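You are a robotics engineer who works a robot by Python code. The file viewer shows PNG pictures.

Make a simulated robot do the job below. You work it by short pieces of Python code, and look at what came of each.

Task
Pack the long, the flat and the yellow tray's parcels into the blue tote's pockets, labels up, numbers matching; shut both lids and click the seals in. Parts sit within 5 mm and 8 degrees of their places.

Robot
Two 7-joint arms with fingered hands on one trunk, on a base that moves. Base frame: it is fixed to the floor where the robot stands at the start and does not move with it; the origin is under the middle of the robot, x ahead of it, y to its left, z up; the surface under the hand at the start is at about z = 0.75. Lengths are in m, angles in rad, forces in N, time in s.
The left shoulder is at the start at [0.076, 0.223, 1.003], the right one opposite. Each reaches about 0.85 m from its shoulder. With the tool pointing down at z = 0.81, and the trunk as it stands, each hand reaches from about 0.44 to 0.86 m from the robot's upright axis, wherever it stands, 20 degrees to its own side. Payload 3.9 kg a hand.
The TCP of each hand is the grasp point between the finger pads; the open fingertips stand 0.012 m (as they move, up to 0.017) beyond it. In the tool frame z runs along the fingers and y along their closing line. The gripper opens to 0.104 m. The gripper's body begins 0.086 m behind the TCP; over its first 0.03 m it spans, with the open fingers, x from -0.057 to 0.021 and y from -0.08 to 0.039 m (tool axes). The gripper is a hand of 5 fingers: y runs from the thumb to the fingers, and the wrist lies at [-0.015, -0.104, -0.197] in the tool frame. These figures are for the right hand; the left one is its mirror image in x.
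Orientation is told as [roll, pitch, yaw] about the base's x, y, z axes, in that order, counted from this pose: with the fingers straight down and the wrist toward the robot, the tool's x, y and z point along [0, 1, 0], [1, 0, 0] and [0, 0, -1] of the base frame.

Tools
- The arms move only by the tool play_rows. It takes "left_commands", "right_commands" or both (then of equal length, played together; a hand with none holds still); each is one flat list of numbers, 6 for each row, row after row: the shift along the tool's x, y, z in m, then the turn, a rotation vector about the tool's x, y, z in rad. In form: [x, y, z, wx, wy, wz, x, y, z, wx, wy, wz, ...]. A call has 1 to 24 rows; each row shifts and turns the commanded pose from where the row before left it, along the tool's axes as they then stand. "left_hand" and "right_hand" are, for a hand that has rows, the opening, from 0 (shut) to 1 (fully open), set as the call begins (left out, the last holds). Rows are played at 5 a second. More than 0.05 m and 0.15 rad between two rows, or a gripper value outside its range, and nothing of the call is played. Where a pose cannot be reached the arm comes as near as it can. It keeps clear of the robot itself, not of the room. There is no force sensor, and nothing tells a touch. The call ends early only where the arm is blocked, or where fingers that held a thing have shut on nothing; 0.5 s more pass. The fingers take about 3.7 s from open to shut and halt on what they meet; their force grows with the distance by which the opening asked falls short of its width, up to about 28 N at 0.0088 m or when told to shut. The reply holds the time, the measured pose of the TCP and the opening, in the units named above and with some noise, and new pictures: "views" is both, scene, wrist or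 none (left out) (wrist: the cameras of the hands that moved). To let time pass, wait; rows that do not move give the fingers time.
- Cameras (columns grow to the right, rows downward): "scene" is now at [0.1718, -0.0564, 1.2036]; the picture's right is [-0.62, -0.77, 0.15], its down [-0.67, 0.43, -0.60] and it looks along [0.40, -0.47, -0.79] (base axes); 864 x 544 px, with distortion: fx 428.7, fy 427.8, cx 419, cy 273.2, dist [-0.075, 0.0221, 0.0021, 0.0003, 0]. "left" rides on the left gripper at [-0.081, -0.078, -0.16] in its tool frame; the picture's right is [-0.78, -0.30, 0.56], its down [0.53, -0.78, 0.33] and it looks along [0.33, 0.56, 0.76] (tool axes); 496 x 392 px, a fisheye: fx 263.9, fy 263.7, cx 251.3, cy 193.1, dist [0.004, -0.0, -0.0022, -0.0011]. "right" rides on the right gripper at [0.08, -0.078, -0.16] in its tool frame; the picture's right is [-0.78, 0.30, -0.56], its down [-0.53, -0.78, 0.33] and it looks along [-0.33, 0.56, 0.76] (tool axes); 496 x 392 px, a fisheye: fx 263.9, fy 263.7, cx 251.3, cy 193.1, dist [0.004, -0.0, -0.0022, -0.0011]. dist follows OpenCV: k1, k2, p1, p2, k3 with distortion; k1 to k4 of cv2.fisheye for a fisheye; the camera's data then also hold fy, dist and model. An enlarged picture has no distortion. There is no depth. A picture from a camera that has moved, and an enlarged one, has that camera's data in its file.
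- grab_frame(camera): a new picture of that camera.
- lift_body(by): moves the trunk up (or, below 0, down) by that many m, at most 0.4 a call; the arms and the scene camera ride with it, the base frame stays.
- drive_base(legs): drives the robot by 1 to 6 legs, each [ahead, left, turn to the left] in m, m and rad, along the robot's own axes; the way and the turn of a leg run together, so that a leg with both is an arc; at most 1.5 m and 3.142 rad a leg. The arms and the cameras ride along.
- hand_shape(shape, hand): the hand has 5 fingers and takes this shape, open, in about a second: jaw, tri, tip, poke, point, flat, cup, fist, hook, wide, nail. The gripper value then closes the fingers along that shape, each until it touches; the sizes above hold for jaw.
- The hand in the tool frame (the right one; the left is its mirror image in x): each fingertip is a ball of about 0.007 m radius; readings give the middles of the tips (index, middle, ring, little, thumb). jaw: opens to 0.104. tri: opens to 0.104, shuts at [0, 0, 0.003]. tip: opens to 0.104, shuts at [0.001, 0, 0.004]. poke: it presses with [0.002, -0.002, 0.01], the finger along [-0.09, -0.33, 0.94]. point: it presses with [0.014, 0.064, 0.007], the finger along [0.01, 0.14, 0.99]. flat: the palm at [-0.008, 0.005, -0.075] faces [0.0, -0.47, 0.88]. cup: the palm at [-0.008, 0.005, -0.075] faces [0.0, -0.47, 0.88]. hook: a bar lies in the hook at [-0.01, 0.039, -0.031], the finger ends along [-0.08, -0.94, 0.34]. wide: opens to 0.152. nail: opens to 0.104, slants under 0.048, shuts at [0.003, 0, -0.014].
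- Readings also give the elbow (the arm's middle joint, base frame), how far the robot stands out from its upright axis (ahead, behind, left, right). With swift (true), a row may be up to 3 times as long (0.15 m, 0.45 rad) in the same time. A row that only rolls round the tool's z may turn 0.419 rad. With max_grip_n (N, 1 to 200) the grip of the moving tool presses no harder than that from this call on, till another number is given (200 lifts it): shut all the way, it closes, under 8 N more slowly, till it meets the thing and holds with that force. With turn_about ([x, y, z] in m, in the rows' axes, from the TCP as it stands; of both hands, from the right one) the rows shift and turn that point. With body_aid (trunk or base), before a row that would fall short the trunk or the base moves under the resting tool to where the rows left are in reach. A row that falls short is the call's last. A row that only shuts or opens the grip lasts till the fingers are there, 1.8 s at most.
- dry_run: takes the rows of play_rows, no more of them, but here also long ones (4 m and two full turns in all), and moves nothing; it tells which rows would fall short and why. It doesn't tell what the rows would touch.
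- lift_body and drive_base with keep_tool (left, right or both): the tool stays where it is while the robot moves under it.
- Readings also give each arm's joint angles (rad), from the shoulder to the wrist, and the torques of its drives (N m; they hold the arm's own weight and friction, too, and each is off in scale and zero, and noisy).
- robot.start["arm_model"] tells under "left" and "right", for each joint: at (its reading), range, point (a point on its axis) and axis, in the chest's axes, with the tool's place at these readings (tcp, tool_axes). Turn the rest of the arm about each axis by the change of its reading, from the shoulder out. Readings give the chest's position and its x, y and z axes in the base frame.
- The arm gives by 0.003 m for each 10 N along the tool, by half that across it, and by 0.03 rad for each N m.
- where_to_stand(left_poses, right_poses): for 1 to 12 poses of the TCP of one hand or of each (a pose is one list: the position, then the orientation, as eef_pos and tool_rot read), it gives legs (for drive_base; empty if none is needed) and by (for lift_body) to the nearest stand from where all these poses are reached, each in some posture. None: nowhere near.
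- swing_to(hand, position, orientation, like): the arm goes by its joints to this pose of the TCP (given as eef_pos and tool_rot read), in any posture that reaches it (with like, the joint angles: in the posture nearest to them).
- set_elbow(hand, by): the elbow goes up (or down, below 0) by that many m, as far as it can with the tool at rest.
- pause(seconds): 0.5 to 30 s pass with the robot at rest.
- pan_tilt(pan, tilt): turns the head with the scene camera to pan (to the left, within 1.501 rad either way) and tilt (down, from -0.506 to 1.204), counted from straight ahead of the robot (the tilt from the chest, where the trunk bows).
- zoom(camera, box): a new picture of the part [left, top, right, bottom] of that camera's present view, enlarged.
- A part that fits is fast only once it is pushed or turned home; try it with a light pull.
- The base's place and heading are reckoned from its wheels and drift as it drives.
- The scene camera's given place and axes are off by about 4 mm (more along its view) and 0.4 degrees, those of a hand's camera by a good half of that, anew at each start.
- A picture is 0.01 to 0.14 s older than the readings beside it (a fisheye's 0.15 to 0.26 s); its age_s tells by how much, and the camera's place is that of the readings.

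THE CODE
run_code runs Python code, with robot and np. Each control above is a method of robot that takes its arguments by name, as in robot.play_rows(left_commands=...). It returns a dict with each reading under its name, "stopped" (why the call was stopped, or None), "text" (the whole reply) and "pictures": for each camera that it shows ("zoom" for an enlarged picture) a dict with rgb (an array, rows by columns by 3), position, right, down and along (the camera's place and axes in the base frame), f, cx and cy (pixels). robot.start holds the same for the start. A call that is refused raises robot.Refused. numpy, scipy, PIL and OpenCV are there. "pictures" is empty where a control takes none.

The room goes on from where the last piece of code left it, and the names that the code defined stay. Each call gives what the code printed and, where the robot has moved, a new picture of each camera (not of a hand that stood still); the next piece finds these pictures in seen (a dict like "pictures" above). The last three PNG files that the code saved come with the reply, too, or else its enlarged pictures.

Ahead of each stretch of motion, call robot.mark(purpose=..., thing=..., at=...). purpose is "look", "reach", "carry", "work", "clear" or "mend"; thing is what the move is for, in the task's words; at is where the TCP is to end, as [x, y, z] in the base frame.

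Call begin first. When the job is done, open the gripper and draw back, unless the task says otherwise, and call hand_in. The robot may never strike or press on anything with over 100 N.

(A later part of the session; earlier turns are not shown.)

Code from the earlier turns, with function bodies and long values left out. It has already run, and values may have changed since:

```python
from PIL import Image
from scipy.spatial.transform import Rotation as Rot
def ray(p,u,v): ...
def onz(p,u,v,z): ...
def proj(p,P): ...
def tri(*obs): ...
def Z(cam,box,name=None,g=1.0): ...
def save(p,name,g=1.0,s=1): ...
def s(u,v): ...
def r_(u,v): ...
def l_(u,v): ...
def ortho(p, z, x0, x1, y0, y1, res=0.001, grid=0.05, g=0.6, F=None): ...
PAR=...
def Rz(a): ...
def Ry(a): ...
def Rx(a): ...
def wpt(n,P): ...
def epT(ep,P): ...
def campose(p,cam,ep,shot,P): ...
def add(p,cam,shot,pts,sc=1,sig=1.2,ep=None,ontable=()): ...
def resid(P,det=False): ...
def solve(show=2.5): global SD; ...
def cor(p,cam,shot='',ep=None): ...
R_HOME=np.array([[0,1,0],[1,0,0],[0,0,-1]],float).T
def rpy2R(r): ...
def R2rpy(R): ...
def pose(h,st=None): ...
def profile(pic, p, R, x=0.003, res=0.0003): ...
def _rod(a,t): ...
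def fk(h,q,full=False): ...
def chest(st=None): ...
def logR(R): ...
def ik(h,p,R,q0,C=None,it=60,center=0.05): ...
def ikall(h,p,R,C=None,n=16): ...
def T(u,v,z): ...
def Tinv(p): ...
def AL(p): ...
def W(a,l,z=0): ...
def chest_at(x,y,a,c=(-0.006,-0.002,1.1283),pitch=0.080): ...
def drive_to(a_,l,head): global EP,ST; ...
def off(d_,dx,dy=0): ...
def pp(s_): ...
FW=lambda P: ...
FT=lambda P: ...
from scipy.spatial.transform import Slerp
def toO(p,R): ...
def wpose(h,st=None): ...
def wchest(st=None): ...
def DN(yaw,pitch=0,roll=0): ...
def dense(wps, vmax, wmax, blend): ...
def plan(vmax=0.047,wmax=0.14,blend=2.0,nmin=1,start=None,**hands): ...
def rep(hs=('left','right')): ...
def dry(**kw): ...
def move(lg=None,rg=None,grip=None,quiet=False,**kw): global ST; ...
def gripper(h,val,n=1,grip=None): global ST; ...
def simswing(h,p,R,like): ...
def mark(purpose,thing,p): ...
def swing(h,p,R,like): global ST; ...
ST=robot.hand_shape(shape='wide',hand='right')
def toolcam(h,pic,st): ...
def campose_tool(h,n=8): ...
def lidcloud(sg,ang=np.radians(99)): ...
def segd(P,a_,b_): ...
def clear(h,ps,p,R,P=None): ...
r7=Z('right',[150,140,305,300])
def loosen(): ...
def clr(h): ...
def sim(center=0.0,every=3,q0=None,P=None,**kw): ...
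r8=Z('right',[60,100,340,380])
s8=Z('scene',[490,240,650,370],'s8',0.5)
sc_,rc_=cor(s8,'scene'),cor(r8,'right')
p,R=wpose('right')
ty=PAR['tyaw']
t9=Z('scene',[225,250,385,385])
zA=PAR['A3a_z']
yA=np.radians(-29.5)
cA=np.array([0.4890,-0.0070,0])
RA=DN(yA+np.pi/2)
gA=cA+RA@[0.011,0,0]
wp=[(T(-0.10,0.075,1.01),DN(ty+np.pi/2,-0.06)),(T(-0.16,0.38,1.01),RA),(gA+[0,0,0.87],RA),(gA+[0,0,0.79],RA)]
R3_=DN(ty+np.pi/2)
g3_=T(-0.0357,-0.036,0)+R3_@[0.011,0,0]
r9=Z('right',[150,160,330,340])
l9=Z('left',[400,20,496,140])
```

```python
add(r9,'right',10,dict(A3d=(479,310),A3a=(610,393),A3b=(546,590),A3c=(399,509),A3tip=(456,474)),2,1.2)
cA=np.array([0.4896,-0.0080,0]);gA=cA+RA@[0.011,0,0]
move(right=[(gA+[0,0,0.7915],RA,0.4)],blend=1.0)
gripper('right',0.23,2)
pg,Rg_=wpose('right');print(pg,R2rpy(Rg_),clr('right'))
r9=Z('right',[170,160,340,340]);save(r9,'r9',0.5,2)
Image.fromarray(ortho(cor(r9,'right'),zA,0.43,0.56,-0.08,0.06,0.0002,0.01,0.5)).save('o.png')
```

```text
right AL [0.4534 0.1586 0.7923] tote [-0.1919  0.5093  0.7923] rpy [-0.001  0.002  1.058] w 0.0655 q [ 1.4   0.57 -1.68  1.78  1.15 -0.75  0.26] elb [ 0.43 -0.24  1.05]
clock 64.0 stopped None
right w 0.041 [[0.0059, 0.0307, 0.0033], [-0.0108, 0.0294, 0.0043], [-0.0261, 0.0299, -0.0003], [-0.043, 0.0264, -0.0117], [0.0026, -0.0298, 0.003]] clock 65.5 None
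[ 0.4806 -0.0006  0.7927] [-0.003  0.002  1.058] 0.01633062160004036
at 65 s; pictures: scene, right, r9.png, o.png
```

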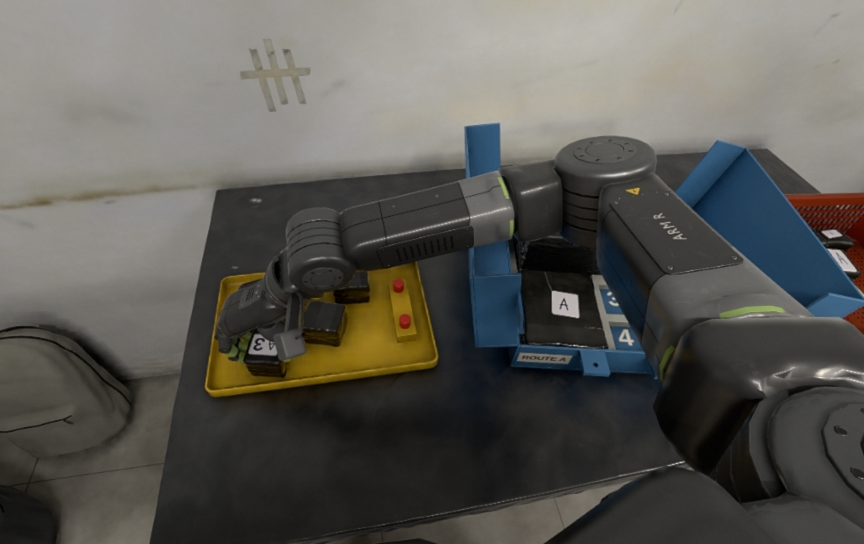

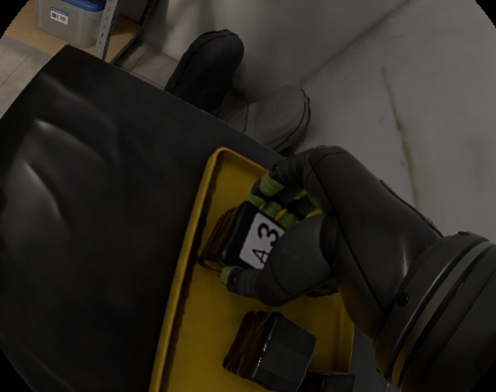

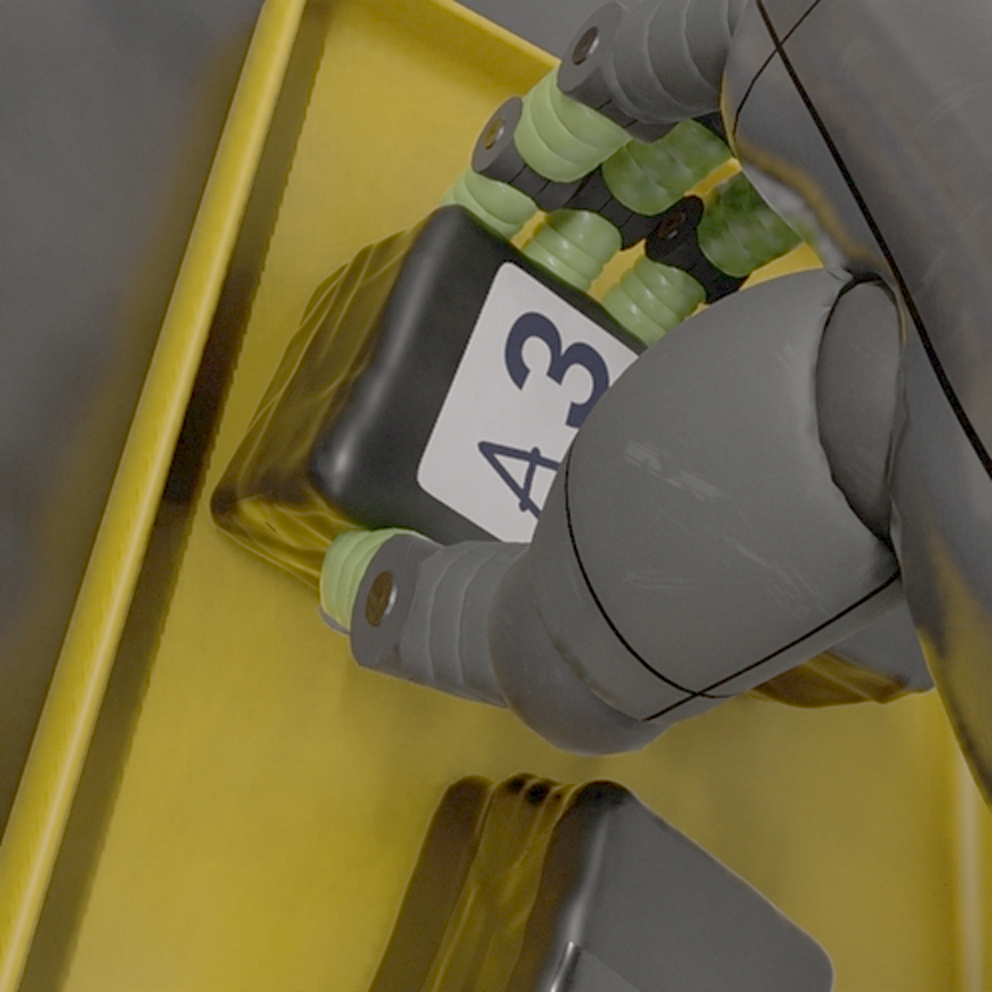

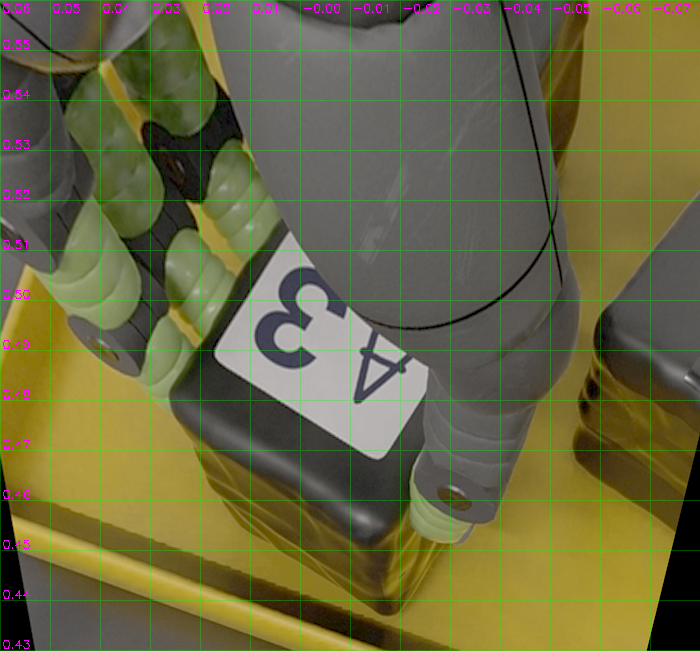

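```python
def ontool(pic,h,u,v,ax,val,pr=None):
    p,R=pr or wpose(h);o,d_=ray(pic,u,v);o=R.T@(o-p);d_=R.T@d_;return o+d_*(val-o[ax])/d_[ax]
c_=cor(r9,'right')
for n,uv,x in(('DIP',(494,133),0.0135),('PIP',(586,45),0.0155),('thIP',(380,599),0.012)): print(n,ontool(c_,'right',uv[0]/2,uv[1]/2,0,x))
CUBE=dict(B=(np.array([0.5600,-0.0250,0]),np.radians(-27.5)),C=(np.array([0.4965,-0.0975,0]),np.radians(-38.5)),D=(np.array([0.5470,-0.1650,0]),np.radians(-21.5)))
HC=0.047
# cube frame = left tool axes at pick: x long, y short, z label normal. cube centre in left tool:
cLt=np.array([0.009,0,HC/2-0.008])
def rgrip(sg,roll=0.22,pitch=0.0):
    # right tool axes in the cube frame, and TCP in cube frame
    R0=np.array([[0,sg,0],[sg,0,0],[0,0,-1]],float).T
    R=R0@(DN(0).T@DN(0,pitch,-roll))
    return R0@np.array([0.006,0,-(HC/2-0.009)]),R
import itertools,time
qLp=ik('left',CUBE['B'][0]+[0,0,0.85],DN(CUBE['B'][1]),ST['left_joint angles'],wchest(),center=0)[0]
pR_=T(-0.1,-0.05,1.0);RR_=DN(ty,0,-0.22)
qRp=ik('right',pR_,RR_,[1.3,1.9,-1.4,2.1,1.0,-0.8,1.0],wchest(),center=0.02)[0];print(qLp,qRp)
def follow(h,q,a_,b_,n=7):
    sl=Slerp([0,1],Rot.from_matrix([a_[1],b_[1]]));tot=0;mgm=9;cm=9;em=0
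    for t in np.linspace(0,1,n+1)[1:]:
        p=a_[0]+(b_[0]-a_[0])*t;R=sl(t).as_matrix();q2,e_,mg,ps=ik(h,p,R,q,WC,8,0);tot+=np.abs(q2-q).max();q=q2;mgm=min(mgm,mg);em=max(em,e_)
        if h=='right': cm=min(cm,clear(h,ps,p,R))
    return q,tot,mgm,cm,em,ps
WC=wchest();res=[];t0=time.time()
for H,yaw,el,tw,sg in itertools.product([(0.47,0.0,1.03),(0.52,-0.08,1.05)],[-0.35,0],[-0.3,0,0.3],[-0.5,0.0,0.6,1.1,1.57],[1,-1]):
    RL=Rz(yaw)@Rx(-(np.pi/2+el))@R_HOME@Rz(tw)
    pr,Rr=rgrip(sg);RR=RL@Rr
    if RR[0,1]<-0.1: continue
    H=np.array(H);pL=H-RL@cLt;pR=H+RL@pr
    l_=follow('left',qLp,(CUBE['B'][0]+[0,0,0.85],DN(CUBE['B'][1])),(pL,RL));r__=follow('right',qRp,(pR_,RR_),(pR,RR))
    if max(l_[4],r__[4])<0.004: res.append((max(l_[1],r__[1])+r__[1],H,yaw,el,tw,sg,l_[0].round(1),round(l_[2],2),r__[0].round(1),round(r__[2],2),round(r__[3],3),round(np.linalg.norm(logR(RR.T@RR_)),2),RL[:,1].round(1)))
res.sort(key=lambda x:x[0])
for x in [x for x in res if x[7]>0.1 and x[9]>0.03 and x[10]>0.03][:22]: print(round(x[0],2),*x[1:])
print(time.time()-t0)
```

```text
DIP [ 0.0135  0.0353 -0.0142]
PIP [ 0.0155  0.0395 -0.0384]
thIP [ 0.012  -0.0418 -0.0273]
[ 1.3592  0.3222 -1.429   1.5988  0.8169 -1.1811  0.8685] [ 1.3229  2.1984 -1.1122  2.3646  1.2328 -1.2477  0.7949]
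2.69 [ 0.52 -0.08  1.05] 0 -0.3 0.6 1 [ 1.   0.5 -0.9  1.9  0.9 -0.3  1.1] 0.6 [ 1.   0.9 -0.8  1.7  2.1 -1.   1.5] 0.25 0.048 1.9 [ 0.8 -0.2  0.5]
2.75 [ 0.52 -0.08  1.05] 0 0 0.6 1 [ 0.8  0.5 -0.9  1.8  0.9  0.1  1.1] 0.65 [ 1.2  0.8 -0.8  1.7  1.8 -1.3  1.8] 0.22 0.069 1.61 [ 0.8 -0.   0.6]
2.87 [0.47 0.   1.03] 0 0 0.6 1 [ 0.7  0.8 -1.   2.   1.   0.2  1.1] 0.48 [ 1.1  0.8 -0.8  1.9  1.6 -1.1  2. ] 0.17 0.052 1.61 [ 0.8 -0.   0.6]
3.06 [ 0.52 -0.08  1.05] -0.35 0 0.6 1 [ 0.8  0.3 -0.6  1.5  2.3 -0.7 -0.3] 0.57 [ 1.2  1.  -0.9  2.   1.5 -1.   2.3] 0.2 0.067 1.71 [ 0.8 -0.3  0.6]
3.06 [ 0.52 -0.08  1.05] 0 0 1.1 1 [ 1.1  0.5 -1.4  1.6  0.9  0.7  0.9] 0.66 [ 1.2  1.  -1.   1.9  1.8 -0.8  1.5] 0.19 0.076 1.57 [ 0.5 -0.   0.9]
3.09 [ 0.52 -0.08  1.05] 0 -0.3 1.1 1 [ 1.5  0.6 -1.7  1.7  1.1  0.5  0.8] 0.67 [ 1.1  1.1 -1.1  1.9  2.3 -0.5  1. ] 0.22 0.053 1.87 [ 0.5 -0.3  0.9]
3.1 [ 0.52 -0.08  1.05] -0.35 -0.3 0.6 1 [ 1.   0.4 -0.8  1.6  2.1 -0.6 -0.1] 0.79 [ 1.1  1.1 -1.   2.   1.7 -0.5  2.1] 0.22 0.046 1.97 [ 0.7 -0.4  0.5]
3.12 [ 0.52 -0.08  1.05] 0 0.3 0.6 1 [ 0.8  0.4 -1.   1.7  0.9  0.4  1.1] 0.68 [ 1.3  0.7 -0.7  1.7  1.6 -1.6  1.9] 0.17 0.077 1.32 [0.8 0.2 0.5]
3.18 [ 0.52 -0.08  1.05] 0 -0.3 0.0 1 [ 1.   0.5 -0.9  2.   0.7 -0.8  1.8] 0.51 [ 1.1  0.6 -0.6  1.4  2.1 -1.5  1.9] 0.04 0.04 2.05 [1. 0. 0.]
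3.27 [0.47 0.   1.03] 0 0 1.1 1 [ 1.   0.8 -1.4  1.8  0.8  0.7  0.9] 0.55 [ 1.1  0.9 -1.   2.1  1.3 -0.7  1.9] 0.14 0.06 1.57 [ 0.5 -0.   0.9]
3.33 [ 0.52 -0.08  1.05] -0.35 -0.3 0.0 1 [ 1.1  0.5 -0.9  1.7  1.5 -0.7  1. ] 0.78 [ 1.   0.9 -0.7  1.8  2.1 -1.   2.1] 0.23 0.036 2.18 [ 0.9 -0.3  0. ]
3.34 [0.47 0.   1.03] 0 0.3 0.6 1 [ 0.6  0.7 -1.   1.9  1.   0.6  1.1] 0.56 [ 1.2  0.6 -0.8  1.9  1.5 -1.5  2.2] 0.14 0.046 1.32 [0.8 0.2 0.5]
3.34 [ 0.52 -0.08  1.05] 0 0.3 1.1 1 [ 0.8  0.3 -1.1  1.4  0.6  0.8  1. ] 0.66 [ 1.2  0.9 -0.8  1.9  1.5 -1.2  1.6] 0.17 0.095 1.27 [0.5 0.3 0.9]
3.4 [ 0.52 -0.08  1.05] -0.35 0.3 0.6 1 [ 0.6  0.1 -0.5  1.4  2.5 -0.8 -0.5] 0.41 [ 1.3  0.8 -0.8  1.9  1.4 -1.5  2.4] 0.17 0.087 1.45 [ 0.8 -0.1  0.5]
3.5 [ 0.52 -0.08  1.05] 0 0 1.57 1 [ 1.2  0.5 -1.5  1.4  0.7  1.   0.7] 0.67 [ 1.2  1.1 -1.2  2.   1.8 -0.3  1.1] 0.17 0.075 1.65 [ 0. -0.  1.]
3.52 [0.47 0.   1.03] 0 0.3 1.1 1 [ 0.7  0.6 -1.1  1.7  0.6  0.9  1. ] 0.57 [ 1.2  0.8 -0.9  2.1  1.2 -1.2  1.9] 0.12 0.07 1.27 [0.5 0.3 0.9]
3.53 [ 0.52 -0.08  1.05] -0.35 0 0.0 1 [ 0.9  0.4 -0.8  1.7  1.8 -0.6  0.8] 0.79 [ 1.1  0.8 -0.7  1.7  1.8 -1.4  2.5] 0.1 0.057 1.97 [ 0.9 -0.3  0. ]
3.54 [ 0.52 -0.08  1.05] 0 0.3 1.57 1 [ 0.9  0.2 -1.1  1.2  0.3  1.2  0.9] 0.65 [ 1.3  1.1 -1.   2.   1.4 -0.7  1.3] 0.15 0.094 1.38 [0.  0.3 1. ]
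3.71 [0.47 0.   1.03] 0 0.3 1.57 1 [ 0.7  0.5 -1.   1.5  0.3  1.2  0.9] 0.57 [ 1.2  0.9 -1.1  2.2  1.  -0.8  1.8] 0.05 0.071 1.38 [0.  0.3 1. ]
3.71 [0.47 0.   1.03] -0.35 0 0.6 1 [ 0.6  0.5 -0.6  1.7  2.5 -0.7 -0.4] 0.4 [ 1.1  0.8 -0.9  2.2  1.2 -1.1  2.7] 0.15 0.058 1.71 [ 0.8 -0.3  0.6]
3.77 [ 0.52 -0.08  1.05] -0.35 0 1.1 1 [ 0.8  0.1 -0.5  1.3  2.5 -1.  -1. ] 0.33 [ 1.2  1.1 -1.   2.2  1.  -0.7  2.3] 0.17 0.076 1.59 [ 0.4 -0.2  0.9]
3.78 [0.47 0.   1.03] 0 0 1.57 1 [ 1.2  0.7 -1.5  1.6  0.6  1.1  0.7] 0.56 [ 1.1  1.  -1.2  2.2  0.7 -0.4  2.1] 0.07 0.037 1.65 [ 0. -0.  1.]
1.9253275394439697
at 65 s; pictures: none, as the robot has not moved
```

```python
cIn=np.array([-0.0117,-0.002,0]);yawoff=np.radians(-31.3)+np.pi/2-1.058
R3_=DN(ty+np.pi/2-yawoff)
PK={3:(-0.0357,-0.036),1:(-0.0357,-0.108),4:(-0.1125,-0.036),2:(-0.1125,-0.108)}
g3_=T(PK[3][0],PK[3][1],0)-R3_@cIn
def lpick(n): 
    c,y=CUBE[n];R=DN(y);return c-R@[cLt[0],0,0],R
gB,RB=lpick('B')
mark('carry','parcel A3',g3_+[0,0,0.797])
kw=dict(right=[(pg+[0,0,0.07],Rg_,0.8),(T(-0.15,0.40,1.045),Rg_),(T(-0.07,0.03,1.045),R3_),(g3_+[0,0,0.89]-Rz(ty)@[0.004,0,0],R3_),(g3_+[0,0,0.822],R3_,0.6)],left=[(gB+[0,0.05,0.92],RB),(gB+[0,0,0.83],RB,0.6)])
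w_=sim(every=0,**kw);print(w_);dry(**kw)
move(lg=0.62,**kw)
r9=Z('right',[130,150,340,370]);save(r9,'r9',0.5,2)
s9=Z('scene',[560,220,720,360],'s9',0.5)
```

```text
0.016478259097420365
rows 23 every row is in reach
left fingertips at the last pose, as now bent (base frame): [[0.605, -0.062, 0.826], [0.614, -0.047, 0.825], [0.622, -0.033, 0.829], [0.627, -0.018, 0.848], [0.504, -0.003, 0.827]]
right fingertips at the last pose, as now bent (base frame): [[0.324, -0.506, 0.815], [0.338, -0.516, 0.815], [0.352, -0.524, 0.819], [0.364, -0.536, 0.831], [0.296, -0.561, 0.816]]
right AL [ 0.4708 -0.4065  0.8203] tote [-0.0444 -0.0365  0.8203] rpy [ 0.005 -0.001  1.04 ] w 0.0415 q [ 1.57  1.76 -1.85  1.49  2.31 -1.15 -1.6 ] elb [ 0.18 -0.5   1.12]
left AL [0.5343 0.1527 0.8302] tote [-0.1118  0.5222  0.8302] rpy [ 0.001  0.    -0.479] w 0.0666 q [ 1.31  0.31 -1.43  1.59  0.76 -1.17  0.88] elb [0.23 0.42 1.02]
clock 71.1 stopped None
at 71 s; pictures: scene, right, left, r9.png, s9.png
```

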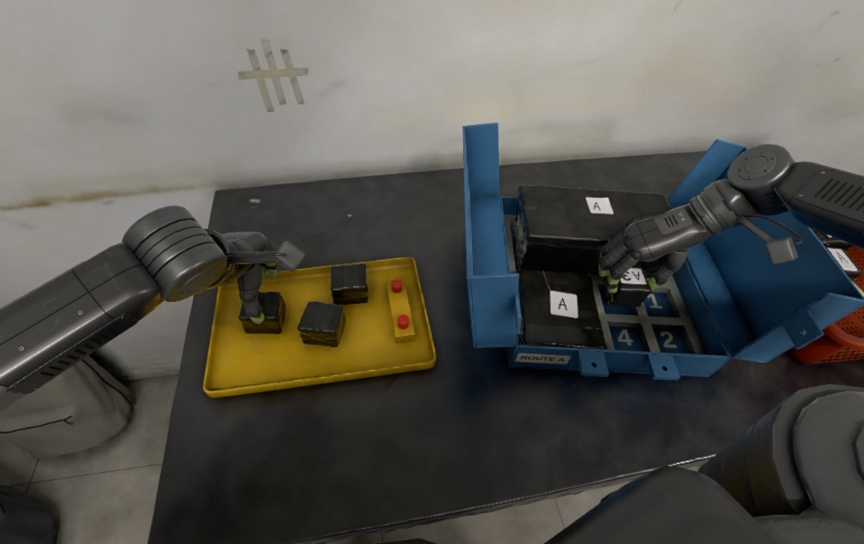

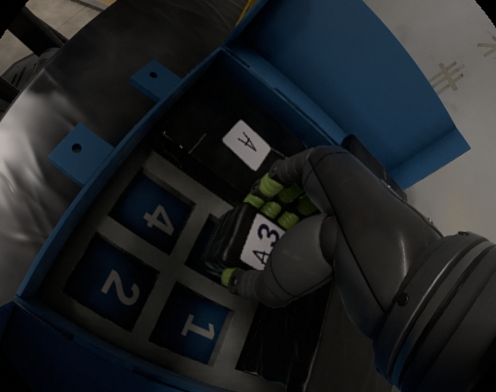

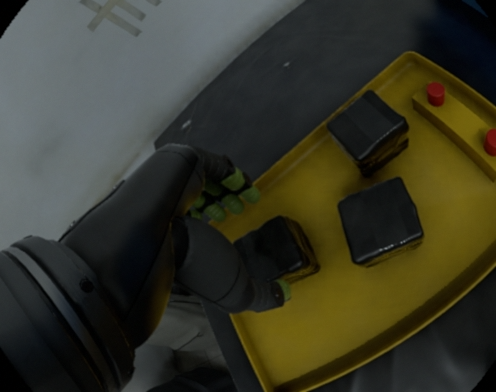

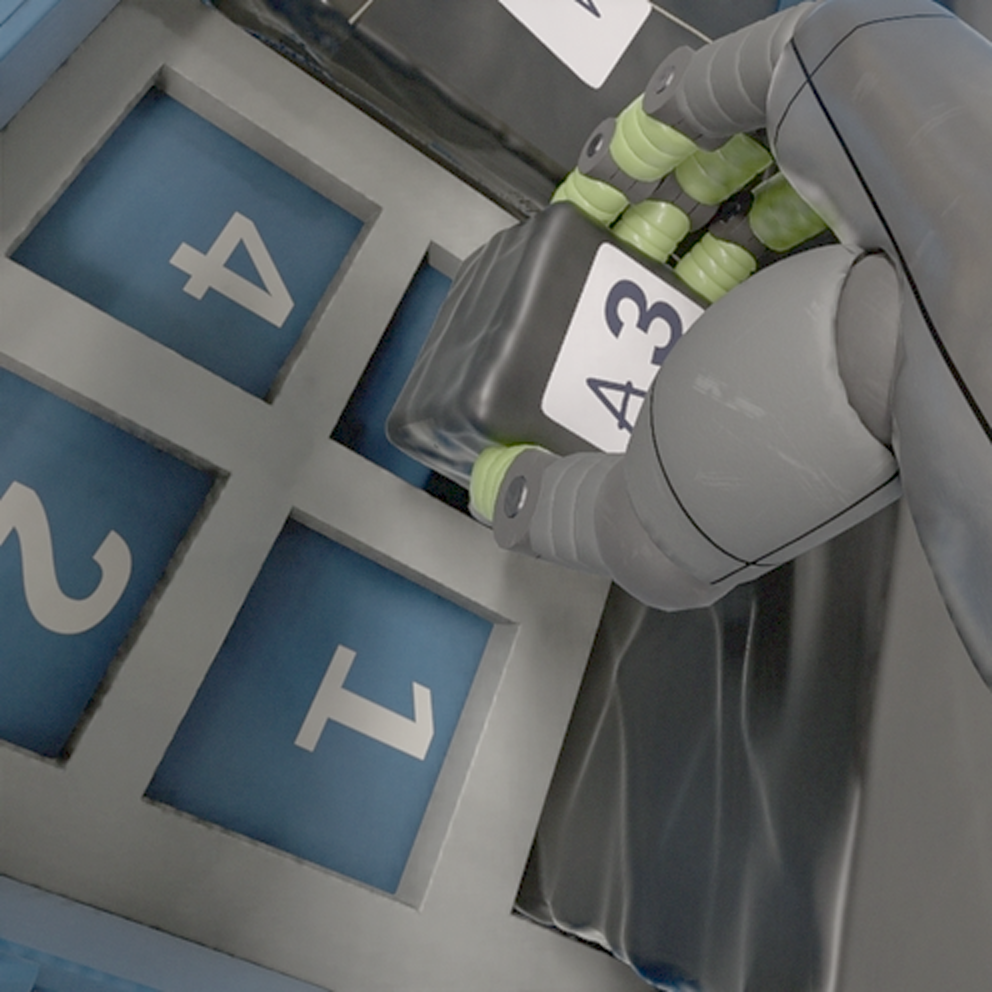

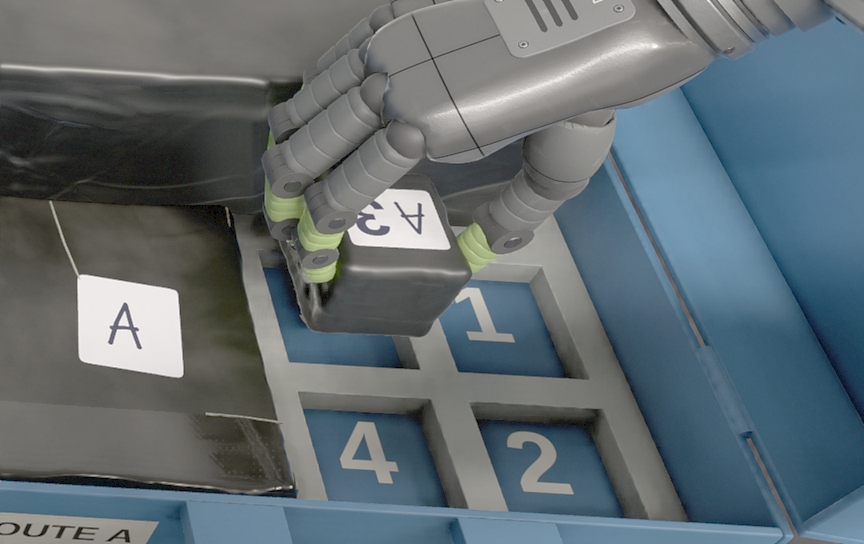

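```python
add(r9,'right',11,dict(p4FL=(162,63),p4BL=(383,209),p4BR=(272,405),p4FR=(7,257),p3FL=(430,240),p3FR=(329,437),p1FL=(292,505),p1BL=(519,623),p1BR=(418,912),p1FR=(142,799),p2BL=(232,473),p2BR=(66,769)),2,0.9)
add(s9,'scene',11,dict(p3BL=(258,252),p3FL=(288,361),p3FR=(420,369),p1FL=(458,371),p1FR=(590,379),p1BR=(542,266),p4BL=(298,391),p4BR=(431,399),p2BL=(469,401),p2BR=(603,408)))
loosen();solve();ty=PAR['tyaw']
pp('tx ty tyaw zf zr zt ztab e2_x e2_y e2_a A3a_z')
sc_,rc_=cor(s9,'scene',11),cor(r9,'right',11)
Xs={}
for n,a_,b_ in[('FL',(351,244),(604,239)),('FR',(452,251),(538,404)),('bot',(427,333),(387,432)),('thIP',(512,243),(516,495)),('DIP',(320,262),(596,144)),('PIP',(337,222),(667,78))]:
    X,r=tri((sc_,*a_),(rc_,b_[0]/2,b_[1]/2));Xs[n]=Tinv(X);p,R=wpose('right');print(n,Tinv(X),r,R.T@(X-p))
print('centre',(Xs['FL']+Xs['FR'])/2+[0.0147,-0.0014,0],'yaw',np.arctan2(-(Xs['FL']-Xs['FR'])[0],(Xs['FL']-Xs['FR'])[1]))
l9=Z('left',[200,80,440,320])
Image.fromarray(ortho(cor(l9,'left'),PAR['A3a_z'],0.44,0.62,-0.21,0.04,0.0003,0.01,0.5)).save('o.png');print(wpose('left')[0])
```

```text
rms mm 0.68 []
scene [ 3.6906  2.8326  5.9323  3.3219 -3.3871  7.488 ]
left [-1.4393  0.6318 -1.7036 -2.8962  1.4763  0.7424]
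right [-0.5678  0.4777 -5.707   0.7764  1.0273  0.8269]
{'tx': 0.3662, 'ty': -0.5328, 'tyaw': -0.5714, 'zf': 0.7703, 'zr': 0.812, 'zt': 0.8126, 'ztab': 0.7522, 'e2_x': -0.0001, 'e2_y': -0.0001, 'e2_a': -0.0074, 'A3a_z': 0.8012}
FL [-0.0483 -0.016   0.8286] [0.0002, 0.0002] [ 0.0033  0.0207 -0.0083]
FR [-0.0494 -0.056   0.8296] [0.0004, 0.0004] [ 0.006  -0.0192 -0.0092]
bot [-0.0598 -0.0613  0.787 ] [0.0001, 0.0001] [ 0.0163 -0.0241  0.0333]
thIP [-0.0511 -0.0755  0.8384] [0.0003, 0.0003] [ 0.0085 -0.0386 -0.0181]
DIP [-0.0604  0.0007  0.8315] [0.0008, 0.0008] [ 0.0147  0.0379 -0.0111]
PIP [-0.0622  0.0043  0.8576] [0.0003, 0.0003] [ 0.0165  0.0416 -0.0372]
centre [-0.0341 -0.0374  0.8291] yaw -0.02785309394469233
[ 0.5548 -0.0333  0.8302]
at 71 s; pictures: o.png
```

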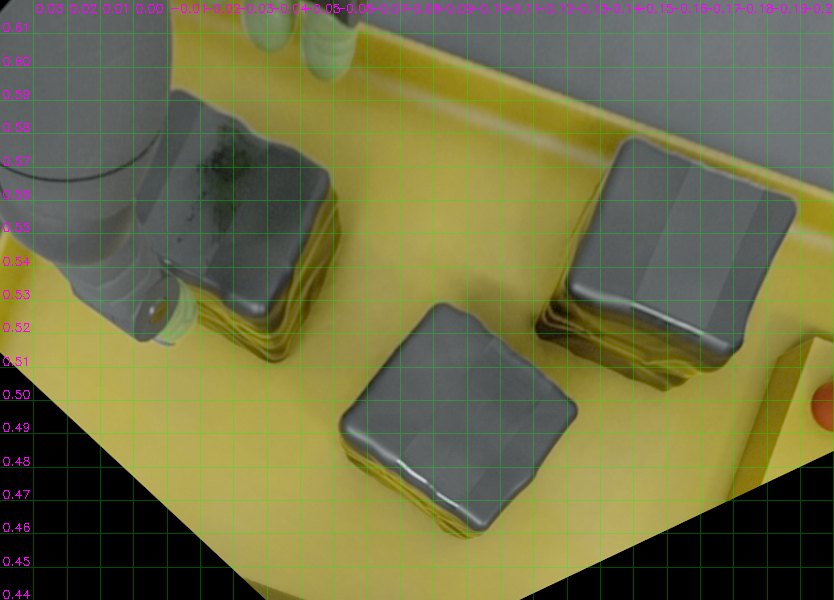

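```python
CUBE=dict(B=(np.array([0.5590,-0.0260,0]),np.radians(-27.3)),C=(np.array([0.4952,-0.098,0]),np.radians(-38.3)),D=(np.array([0.5462,-0.1646,0]),np.radians(-22.4)))
gB,RB=lpick('B')
p,R=wpose('right');dp=Rz(ty)@[-0.001,0.0017,0];R=Rz(0.008)@R
move(right=[(p+dp+[0,0,-0.006],R,0.2),(p+dp+[0,0,-0.0245],R,0.2)],left=[(gB+[0,0,0.7925],RB,0.35)],blend=1.0)
r9=Z('right',[130,150,340,370]);save(r9,'r9',0.5,2)
print(wpose('left')[0],gB)
```

```text
right AL [ 0.4687 -0.4031  0.7938] tote [-0.047  -0.0337  0.7938] rpy [ 0.008 -0.003  1.038] w 0.0412 q [ 1.62  1.73 -1.97  1.47  2.34 -1.09 -1.66] elb [ 0.19 -0.5   1.12]
left AL [0.5351 0.152  0.792 ] tote [-0.1106  0.5217  0.792 ] rpy [ 0.001  0.002 -0.479] w 0.0666 q [ 1.26  0.3  -1.47  1.54  0.71 -1.1   0.89] elb [0.23 0.41 1.  ]
clock 72.3 stopped None
[ 0.5552 -0.0342  0.792 ] [ 0.5549 -0.034   0.    ]
at 72 s; pictures: scene, right, left, r9.png
```

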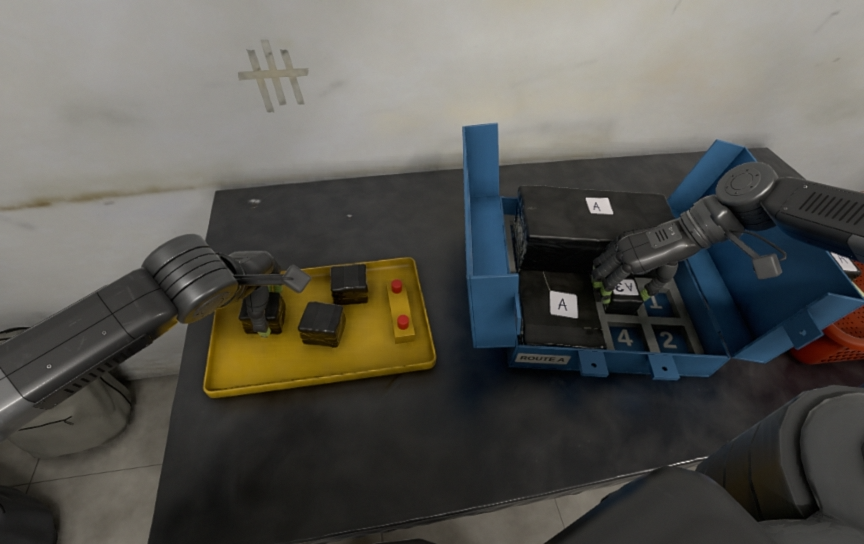

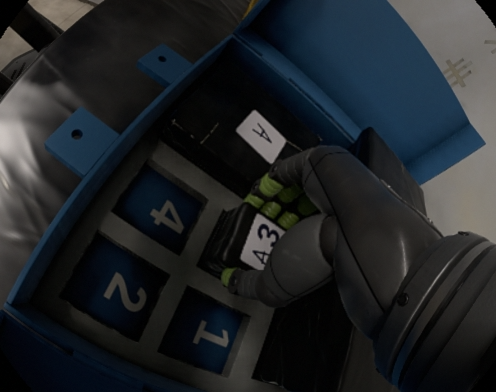

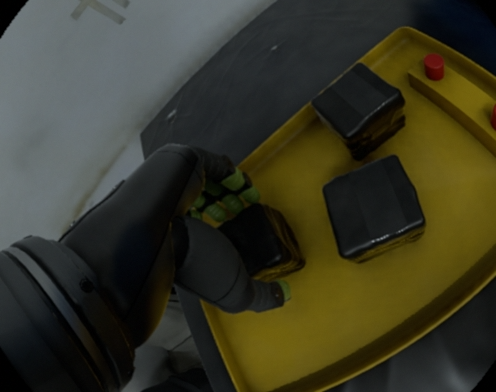

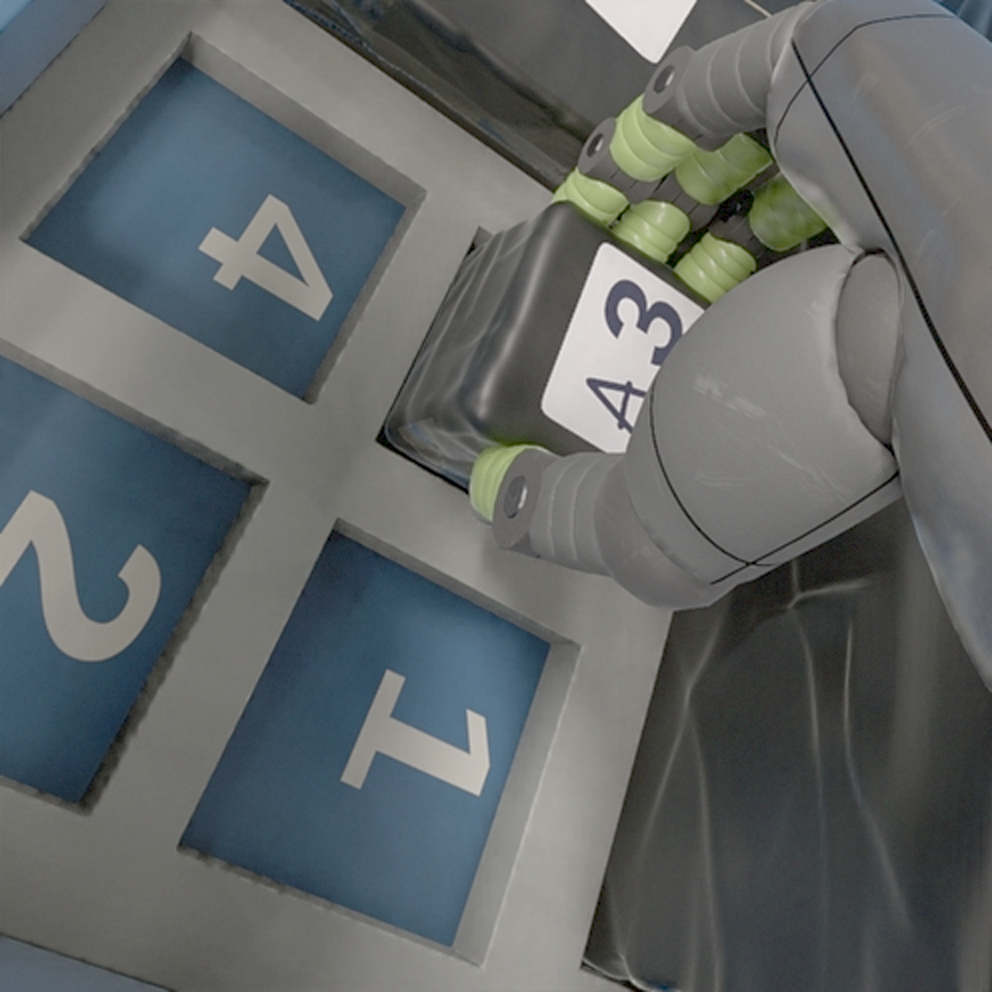

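```python
def both(lg,rg,n=1):
    global ST
    ST=robot.play_rows(left_commands=[0.]*6*n,right_commands=[0.]*6*n,left_hand=lg,right_hand=rg)
    for h in('left','right'): print(h,ST[h+'_gripper_width'],ST[h+'_fingertips'])
    print(ST['clock'],ST['stopped'])
mark('reach',"second parcel of the yellow tray",gB+[0,0,0.792])
both(0.3,0.385)
l9=Z('left',[190,150,340,320]);save(l9,'l9',0.5,2)
Image.fromarray(ortho(cor(l9,'left'),PAR['A3a_z'],0.50,0.62,-0.09,0.04,0.0003,0.01,0.5)).save('o.png');print(wpose('left')[0])
H=np.array([0.52,-0.07,1.06]);RH=Rx(-(np.pi/2+0.05))@R_HOME@Rz(0.85)
pr,Rr=rgrip(1,0.15)
pl_,Rl_=wpose('left');p,R=wpose('right')
def mid(Ra,Rb,t): return Ra@Rot.from_rotvec(t*logR(Ra.T@Rb)).as_matrix()
kw=dict(left=[(pl_+[0,0,0.07],Rl_,0.7),(H-RH@cLt,RH)],right=[(p+[0,0,0.04],R,0.6),(T(-0.04,-0.01,0.95),mid(R,RH@Rr,0.15)),(T(-0.03,0.09,1.06),mid(R,RH@Rr,0.5)),(H+RH@(pr+[0,0,0.055]),RH@Rr)])
sim(**kw);dry(**kw)
```

```text
left 0.0417 [[-0.0063, 0.031, 0.0044], [0.011, 0.0296, 0.0029], [0.028, 0.0285, -0.0003], [0.0424, 0.026, -0.0119], [-0.0022, -0.0307, 0.0038]]
right 0.0585 [[0.0066, 0.0368, 0.0049], [-0.0106, 0.0354, 0.0035], [-0.0281, 0.0368, 0.0002], [-0.0441, 0.039, -0.0126], [0.0, -0.0384, 0.003]]
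73.8 None
[ 0.5552 -0.034   0.792 ]
left 0 [-0.111  0.522  0.792] [ 1.26  0.29 -1.47  1.53  0.71 -1.09  0.89] 0.0 mg 0.7 [0.23 0.41 1.01] clr 0.171
left 3 [-0.111  0.522  0.841] [ 1.33  0.31 -1.43  1.59  0.79 -1.17  0.88] 0.0 mg 0.71 [0.24 0.41 1.03] clr 0.179
left 6 [-0.115  0.515  0.895] [ 1.3   0.45 -1.32  1.75  0.82 -1.01  0.9 ] 0.0 mg 0.76 [0.21 0.45 1.03] clr 0.232
left 9 [-0.12   0.507  0.938] [ 1.17  0.58 -1.2   1.85  0.83 -0.69  0.91] 0.0 mg 0.66 [0.17 0.48 1.  ] clr 0.285
left 12 [-0.125  0.499  0.981] [ 1.05  0.64 -1.12  1.87  0.89 -0.32  0.88] 0.0 mg 0.65 [0.14 0.49 0.98] clr 0.297
left 15 [-0.13   0.49   1.025] [ 1.02  0.64 -1.18  1.82  0.98  0.1   0.87] 0.0 mg 0.7 [0.13 0.49 0.97] clr 0.304
left 18 [-0.135  0.483  1.062] [ 1.    0.58 -1.21  1.74  0.97  0.43  0.94] 0.0 mg 0.78 [0.14 0.47 0.96] clr 0.303
left 19 [-0.135  0.482  1.065] [ 1.    0.57 -1.21  1.73  0.96  0.46  0.95] 0.0 mg 0.78 [0.15 0.47 0.96] clr 0.302
right 0 [-0.047 -0.034  0.794] [ 1.62  1.73 -1.98  1.46  2.35 -1.08 -1.67] 0.0 mg 0.51 [ 0.19 -0.5   1.12] clr 0.031
right 3 [-0.046 -0.028  0.857] [ 1.66  1.77 -1.81  1.51  2.26 -1.25 -1.45] 0.0 mg 0.61 [ 0.18 -0.5   1.12] clr 0.067
right 6 [-0.038  0.007  0.969] [ 1.73  1.68 -1.56  1.44  2.24 -1.54 -0.88] 0.0 mg 0.47 [ 0.21 -0.5   1.13] clr 0.118
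right 9 [-0.033  0.064  1.031] [ 1.77  1.55 -1.48  1.38  2.3  -1.61 -0.35] 0.0 mg 0.4 [ 0.25 -0.48  1.13] clr 0.124
right 12 [-0.041  0.16   1.062] [ 1.78  1.47 -1.49  1.49  2.37 -1.45  0.19] 0.0 mg 0.49 [ 0.27 -0.47  1.14] clr 0.121
right 15 [-0.061  0.289  1.065] [ 1.75  1.34 -1.54  1.69  2.37 -1.09  0.75] 0.0 mg 0.49 [ 0.31 -0.45  1.14] clr 0.08
right 18 [-0.079  0.406  1.068] [ 1.77  1.15 -1.63  1.79  2.25 -0.76  1.32] 0.0 mg 0.61 [ 0.35 -0.41  1.14] clr 0.111
right 19 [-0.08   0.416  1.068] [ 1.78  1.13 -1.64  1.8   2.24 -0.73  1.37] 0.0 mg 0.63 [ 0.36 -0.4   1.15] clr 0.116
rows 19 every row is in reach
left fingertips at the last pose, as now bent (base frame): [[0.53, -0.054, 1.092], [0.542, -0.055, 1.08], [0.554, -0.051, 1.068], [0.564, -0.04, 1.055], [0.493, -0.056, 1.043]]
right fingertips at the last pose, as now bent (base frame): [[0.555, -0.132, 1.048], [0.544, -0.135, 1.036], [0.534, -0.142, 1.024], [0.527, -0.157, 1.013], [0.495, -0.132, 1.093]]
at 74 s; pictures: scene, right, left, l9.png, o.png
```

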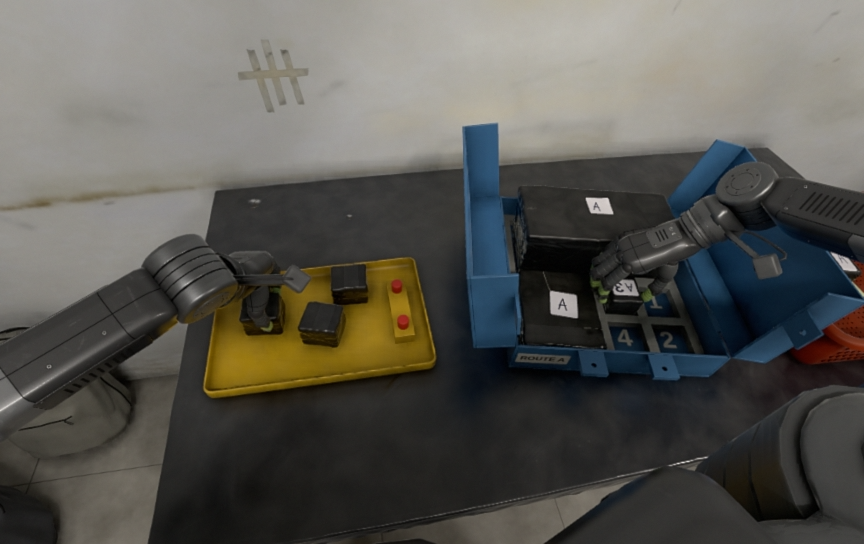

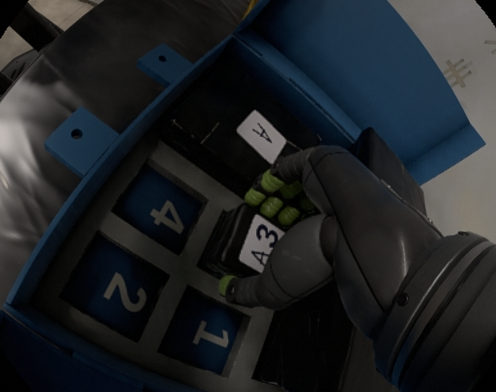

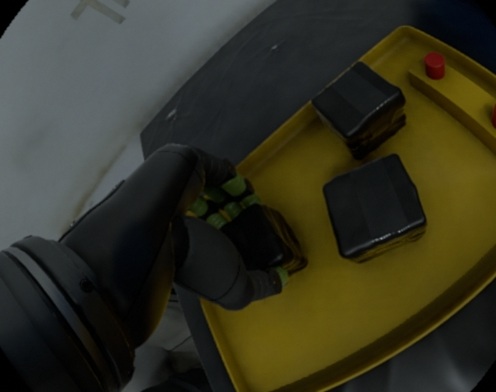

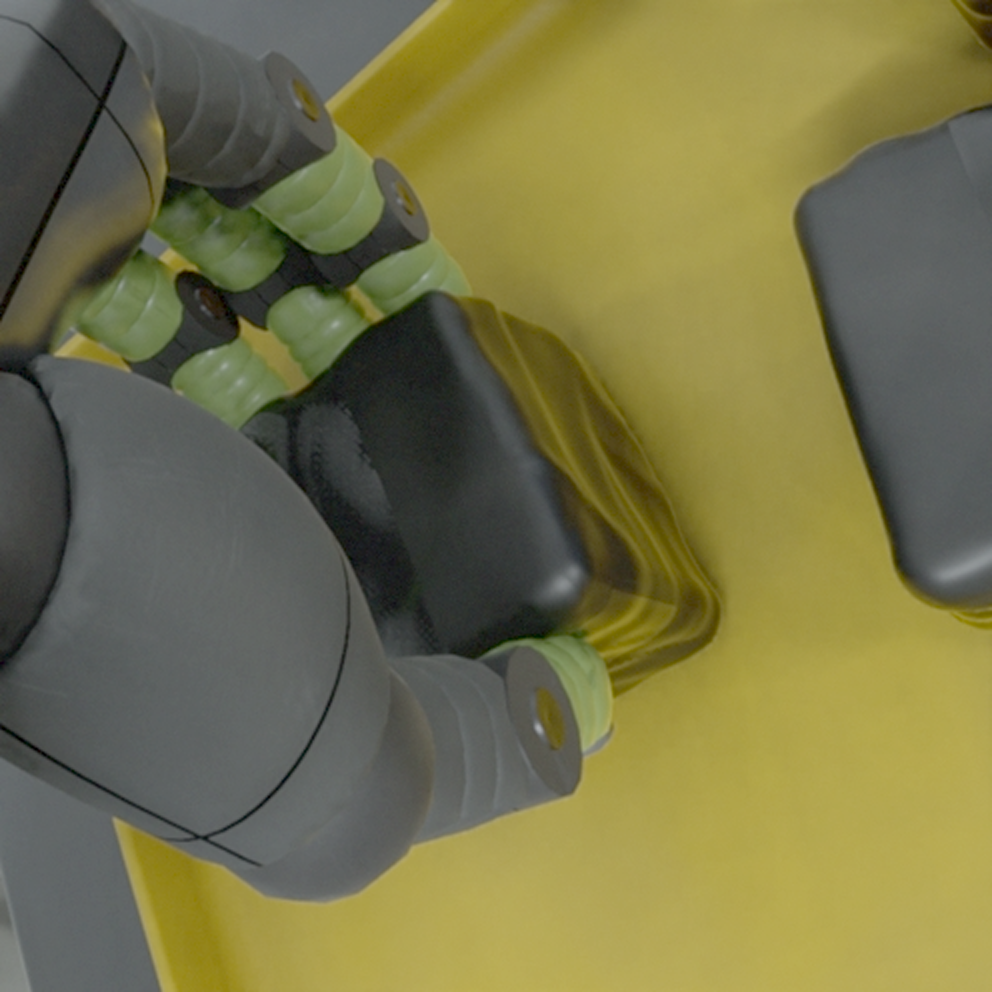

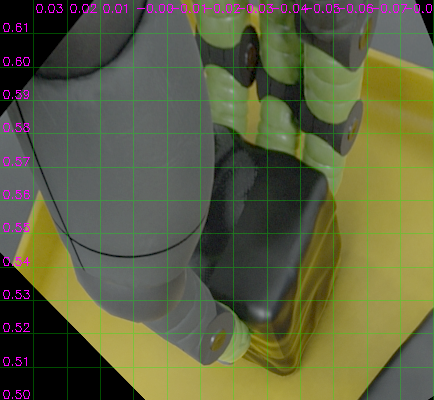

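```python
mark('carry',"second parcel of the yellow tray",H-RH@cLt)
move(rg=0.46,**kw)
r9=Z('right',[150,150,320,320]);save(r9,'r9',0.5,2)
uv=proj(cor(seen['scene'],'scene'),H)[0];print(uv)
s9=Z('scene',[max(0,uv[0]-110),max(0,uv[1]-80),uv[0]+150,uv[1]+90],'s9',0.5)
```

```text
left AL [0.5047 0.118  1.065 ] tote [-0.1323  0.4816  1.065 ] rpy [-1.651 -0.85   0.062] w 0.0406 q [ 0.98  0.56 -1.18  1.74  0.94  0.44  0.95] elb [0.14 0.47 0.95]
right AL [0.5401 0.0432 1.0709] tote [-0.0806  0.417   1.0709] rpy [ 1.359  0.715 -0.036] w 0.0708 q [ 1.79  1.13 -1.64  1.81  2.24 -0.73  1.38] elb [ 0.36 -0.4   1.15]
clock 78.6 stopped None
[250.3776 168.4793]
at 79 s; pictures: scene, right, left, r9.png, s9.png
```

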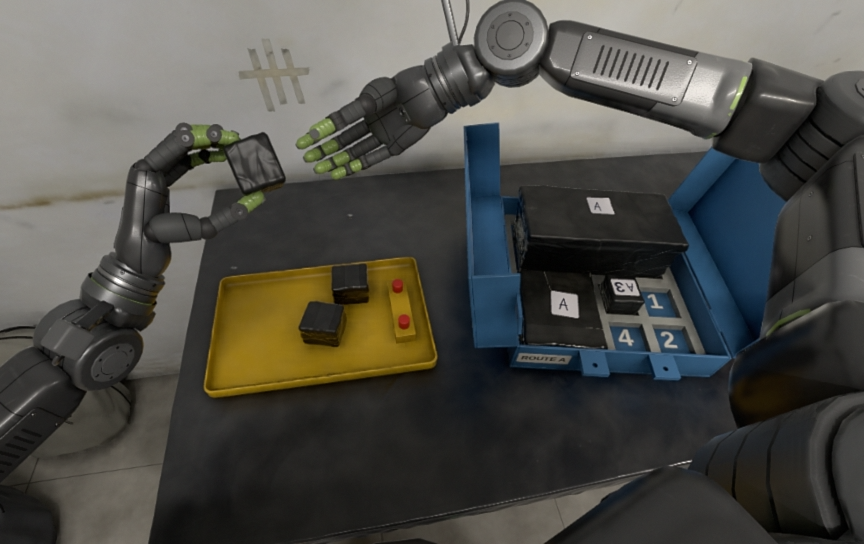

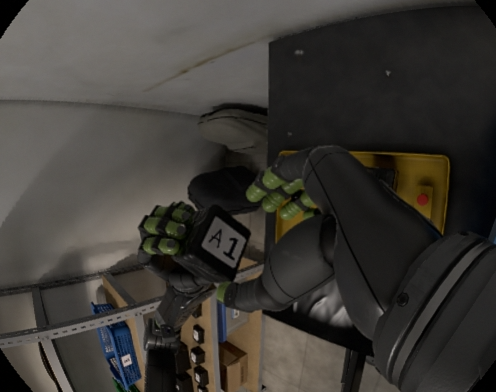

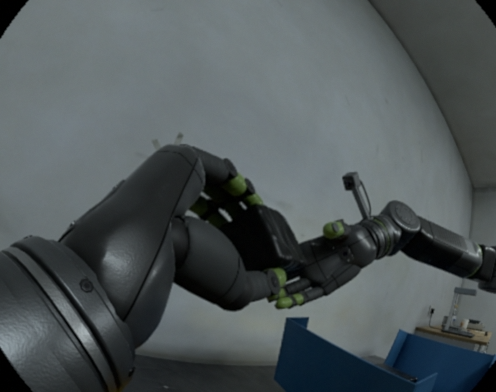

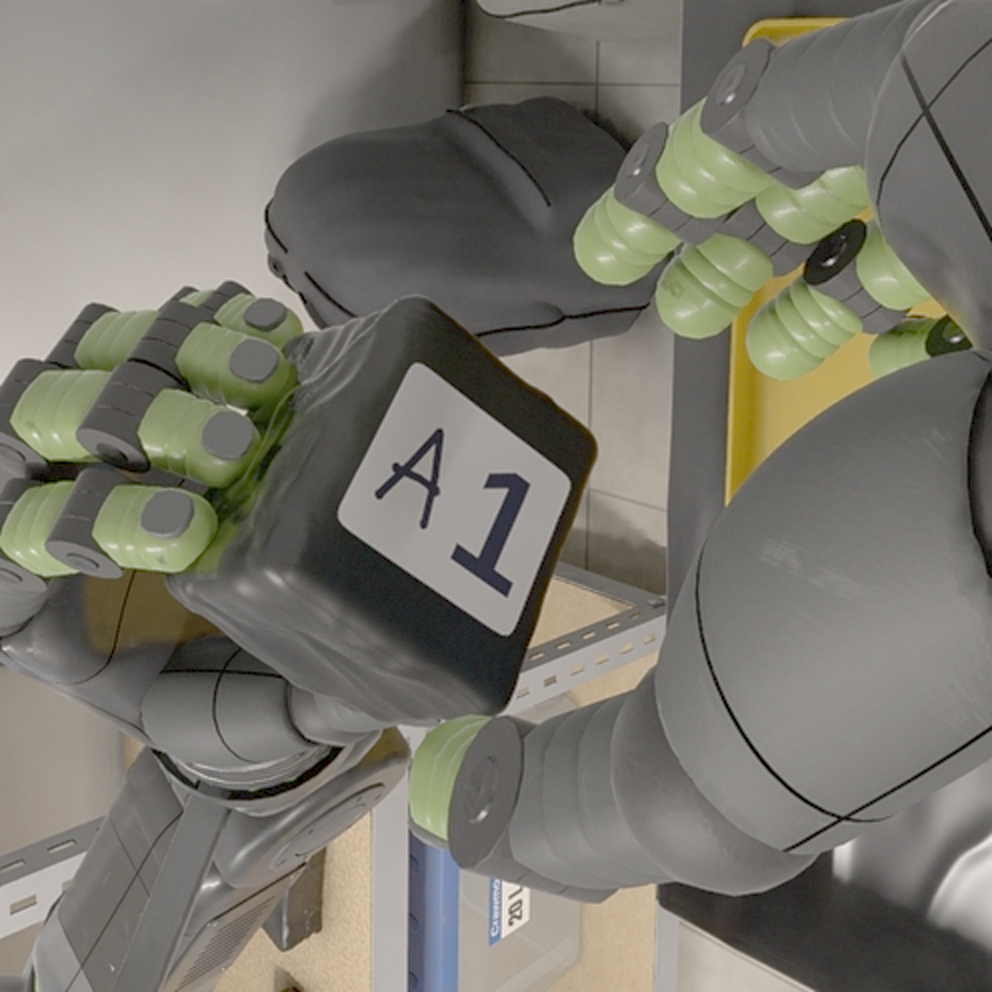

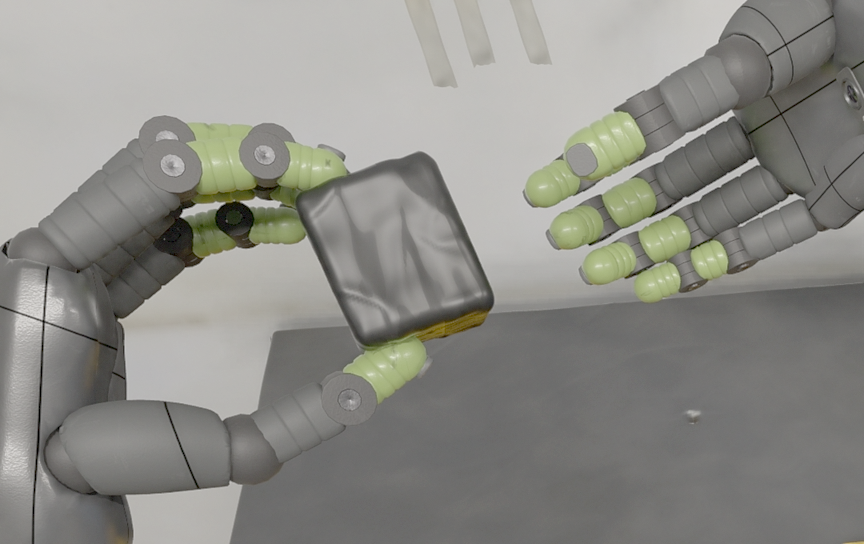

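```python
sc_,rc_=cor(s9,'scene'),cor(r9,'right')
for n,uv,x in(('midPIP',(166,137),0.003),('idxPIP',(172,165),-0.0165),('idxDIP',(264,155),-0.0147),('thIP',(349,399),-0.0085),('midPIPouter',(166,116),0.003)): print(n,ontool(sc_,'left',*uv,0,x))
def cubeviews(sc_,rc_,c=cLt):
    p,R=wpose('left');c0=p+R@c
    # label face seen by right cam: up = +x_L, left = +y_L
    A=ortho(rc_,HC/2,-0.04,0.04,-0.04,0.04,0.00013,0.01,0.5,lambda P:P@R.T+c0)
    # side face seen by scene cam: up = +y_L, left = -z_L
    B=ortho(sc_,-0.026,-0.04,0.04,-0.04,0.04,0.00013,0.01,0.5,lambda P:np.stack([P[:,2],P[:,0],-P[:,1]],1)@R.T+c0)
    Image.fromarray(np.hstack([A,B])).save('o.png')
cubeviews(sc_,rc_)
```

```text
midPIP [ 0.003   0.0534 -0.0322]
idxPIP [-0.0165  0.0408 -0.0331]
idxDIP [-0.0147  0.0367 -0.0081]
thIP [-0.0085 -0.0391 -0.0153]
midPIPouter [ 0.003   0.0592 -0.0296]
at 79 s; pictures: o.png
```

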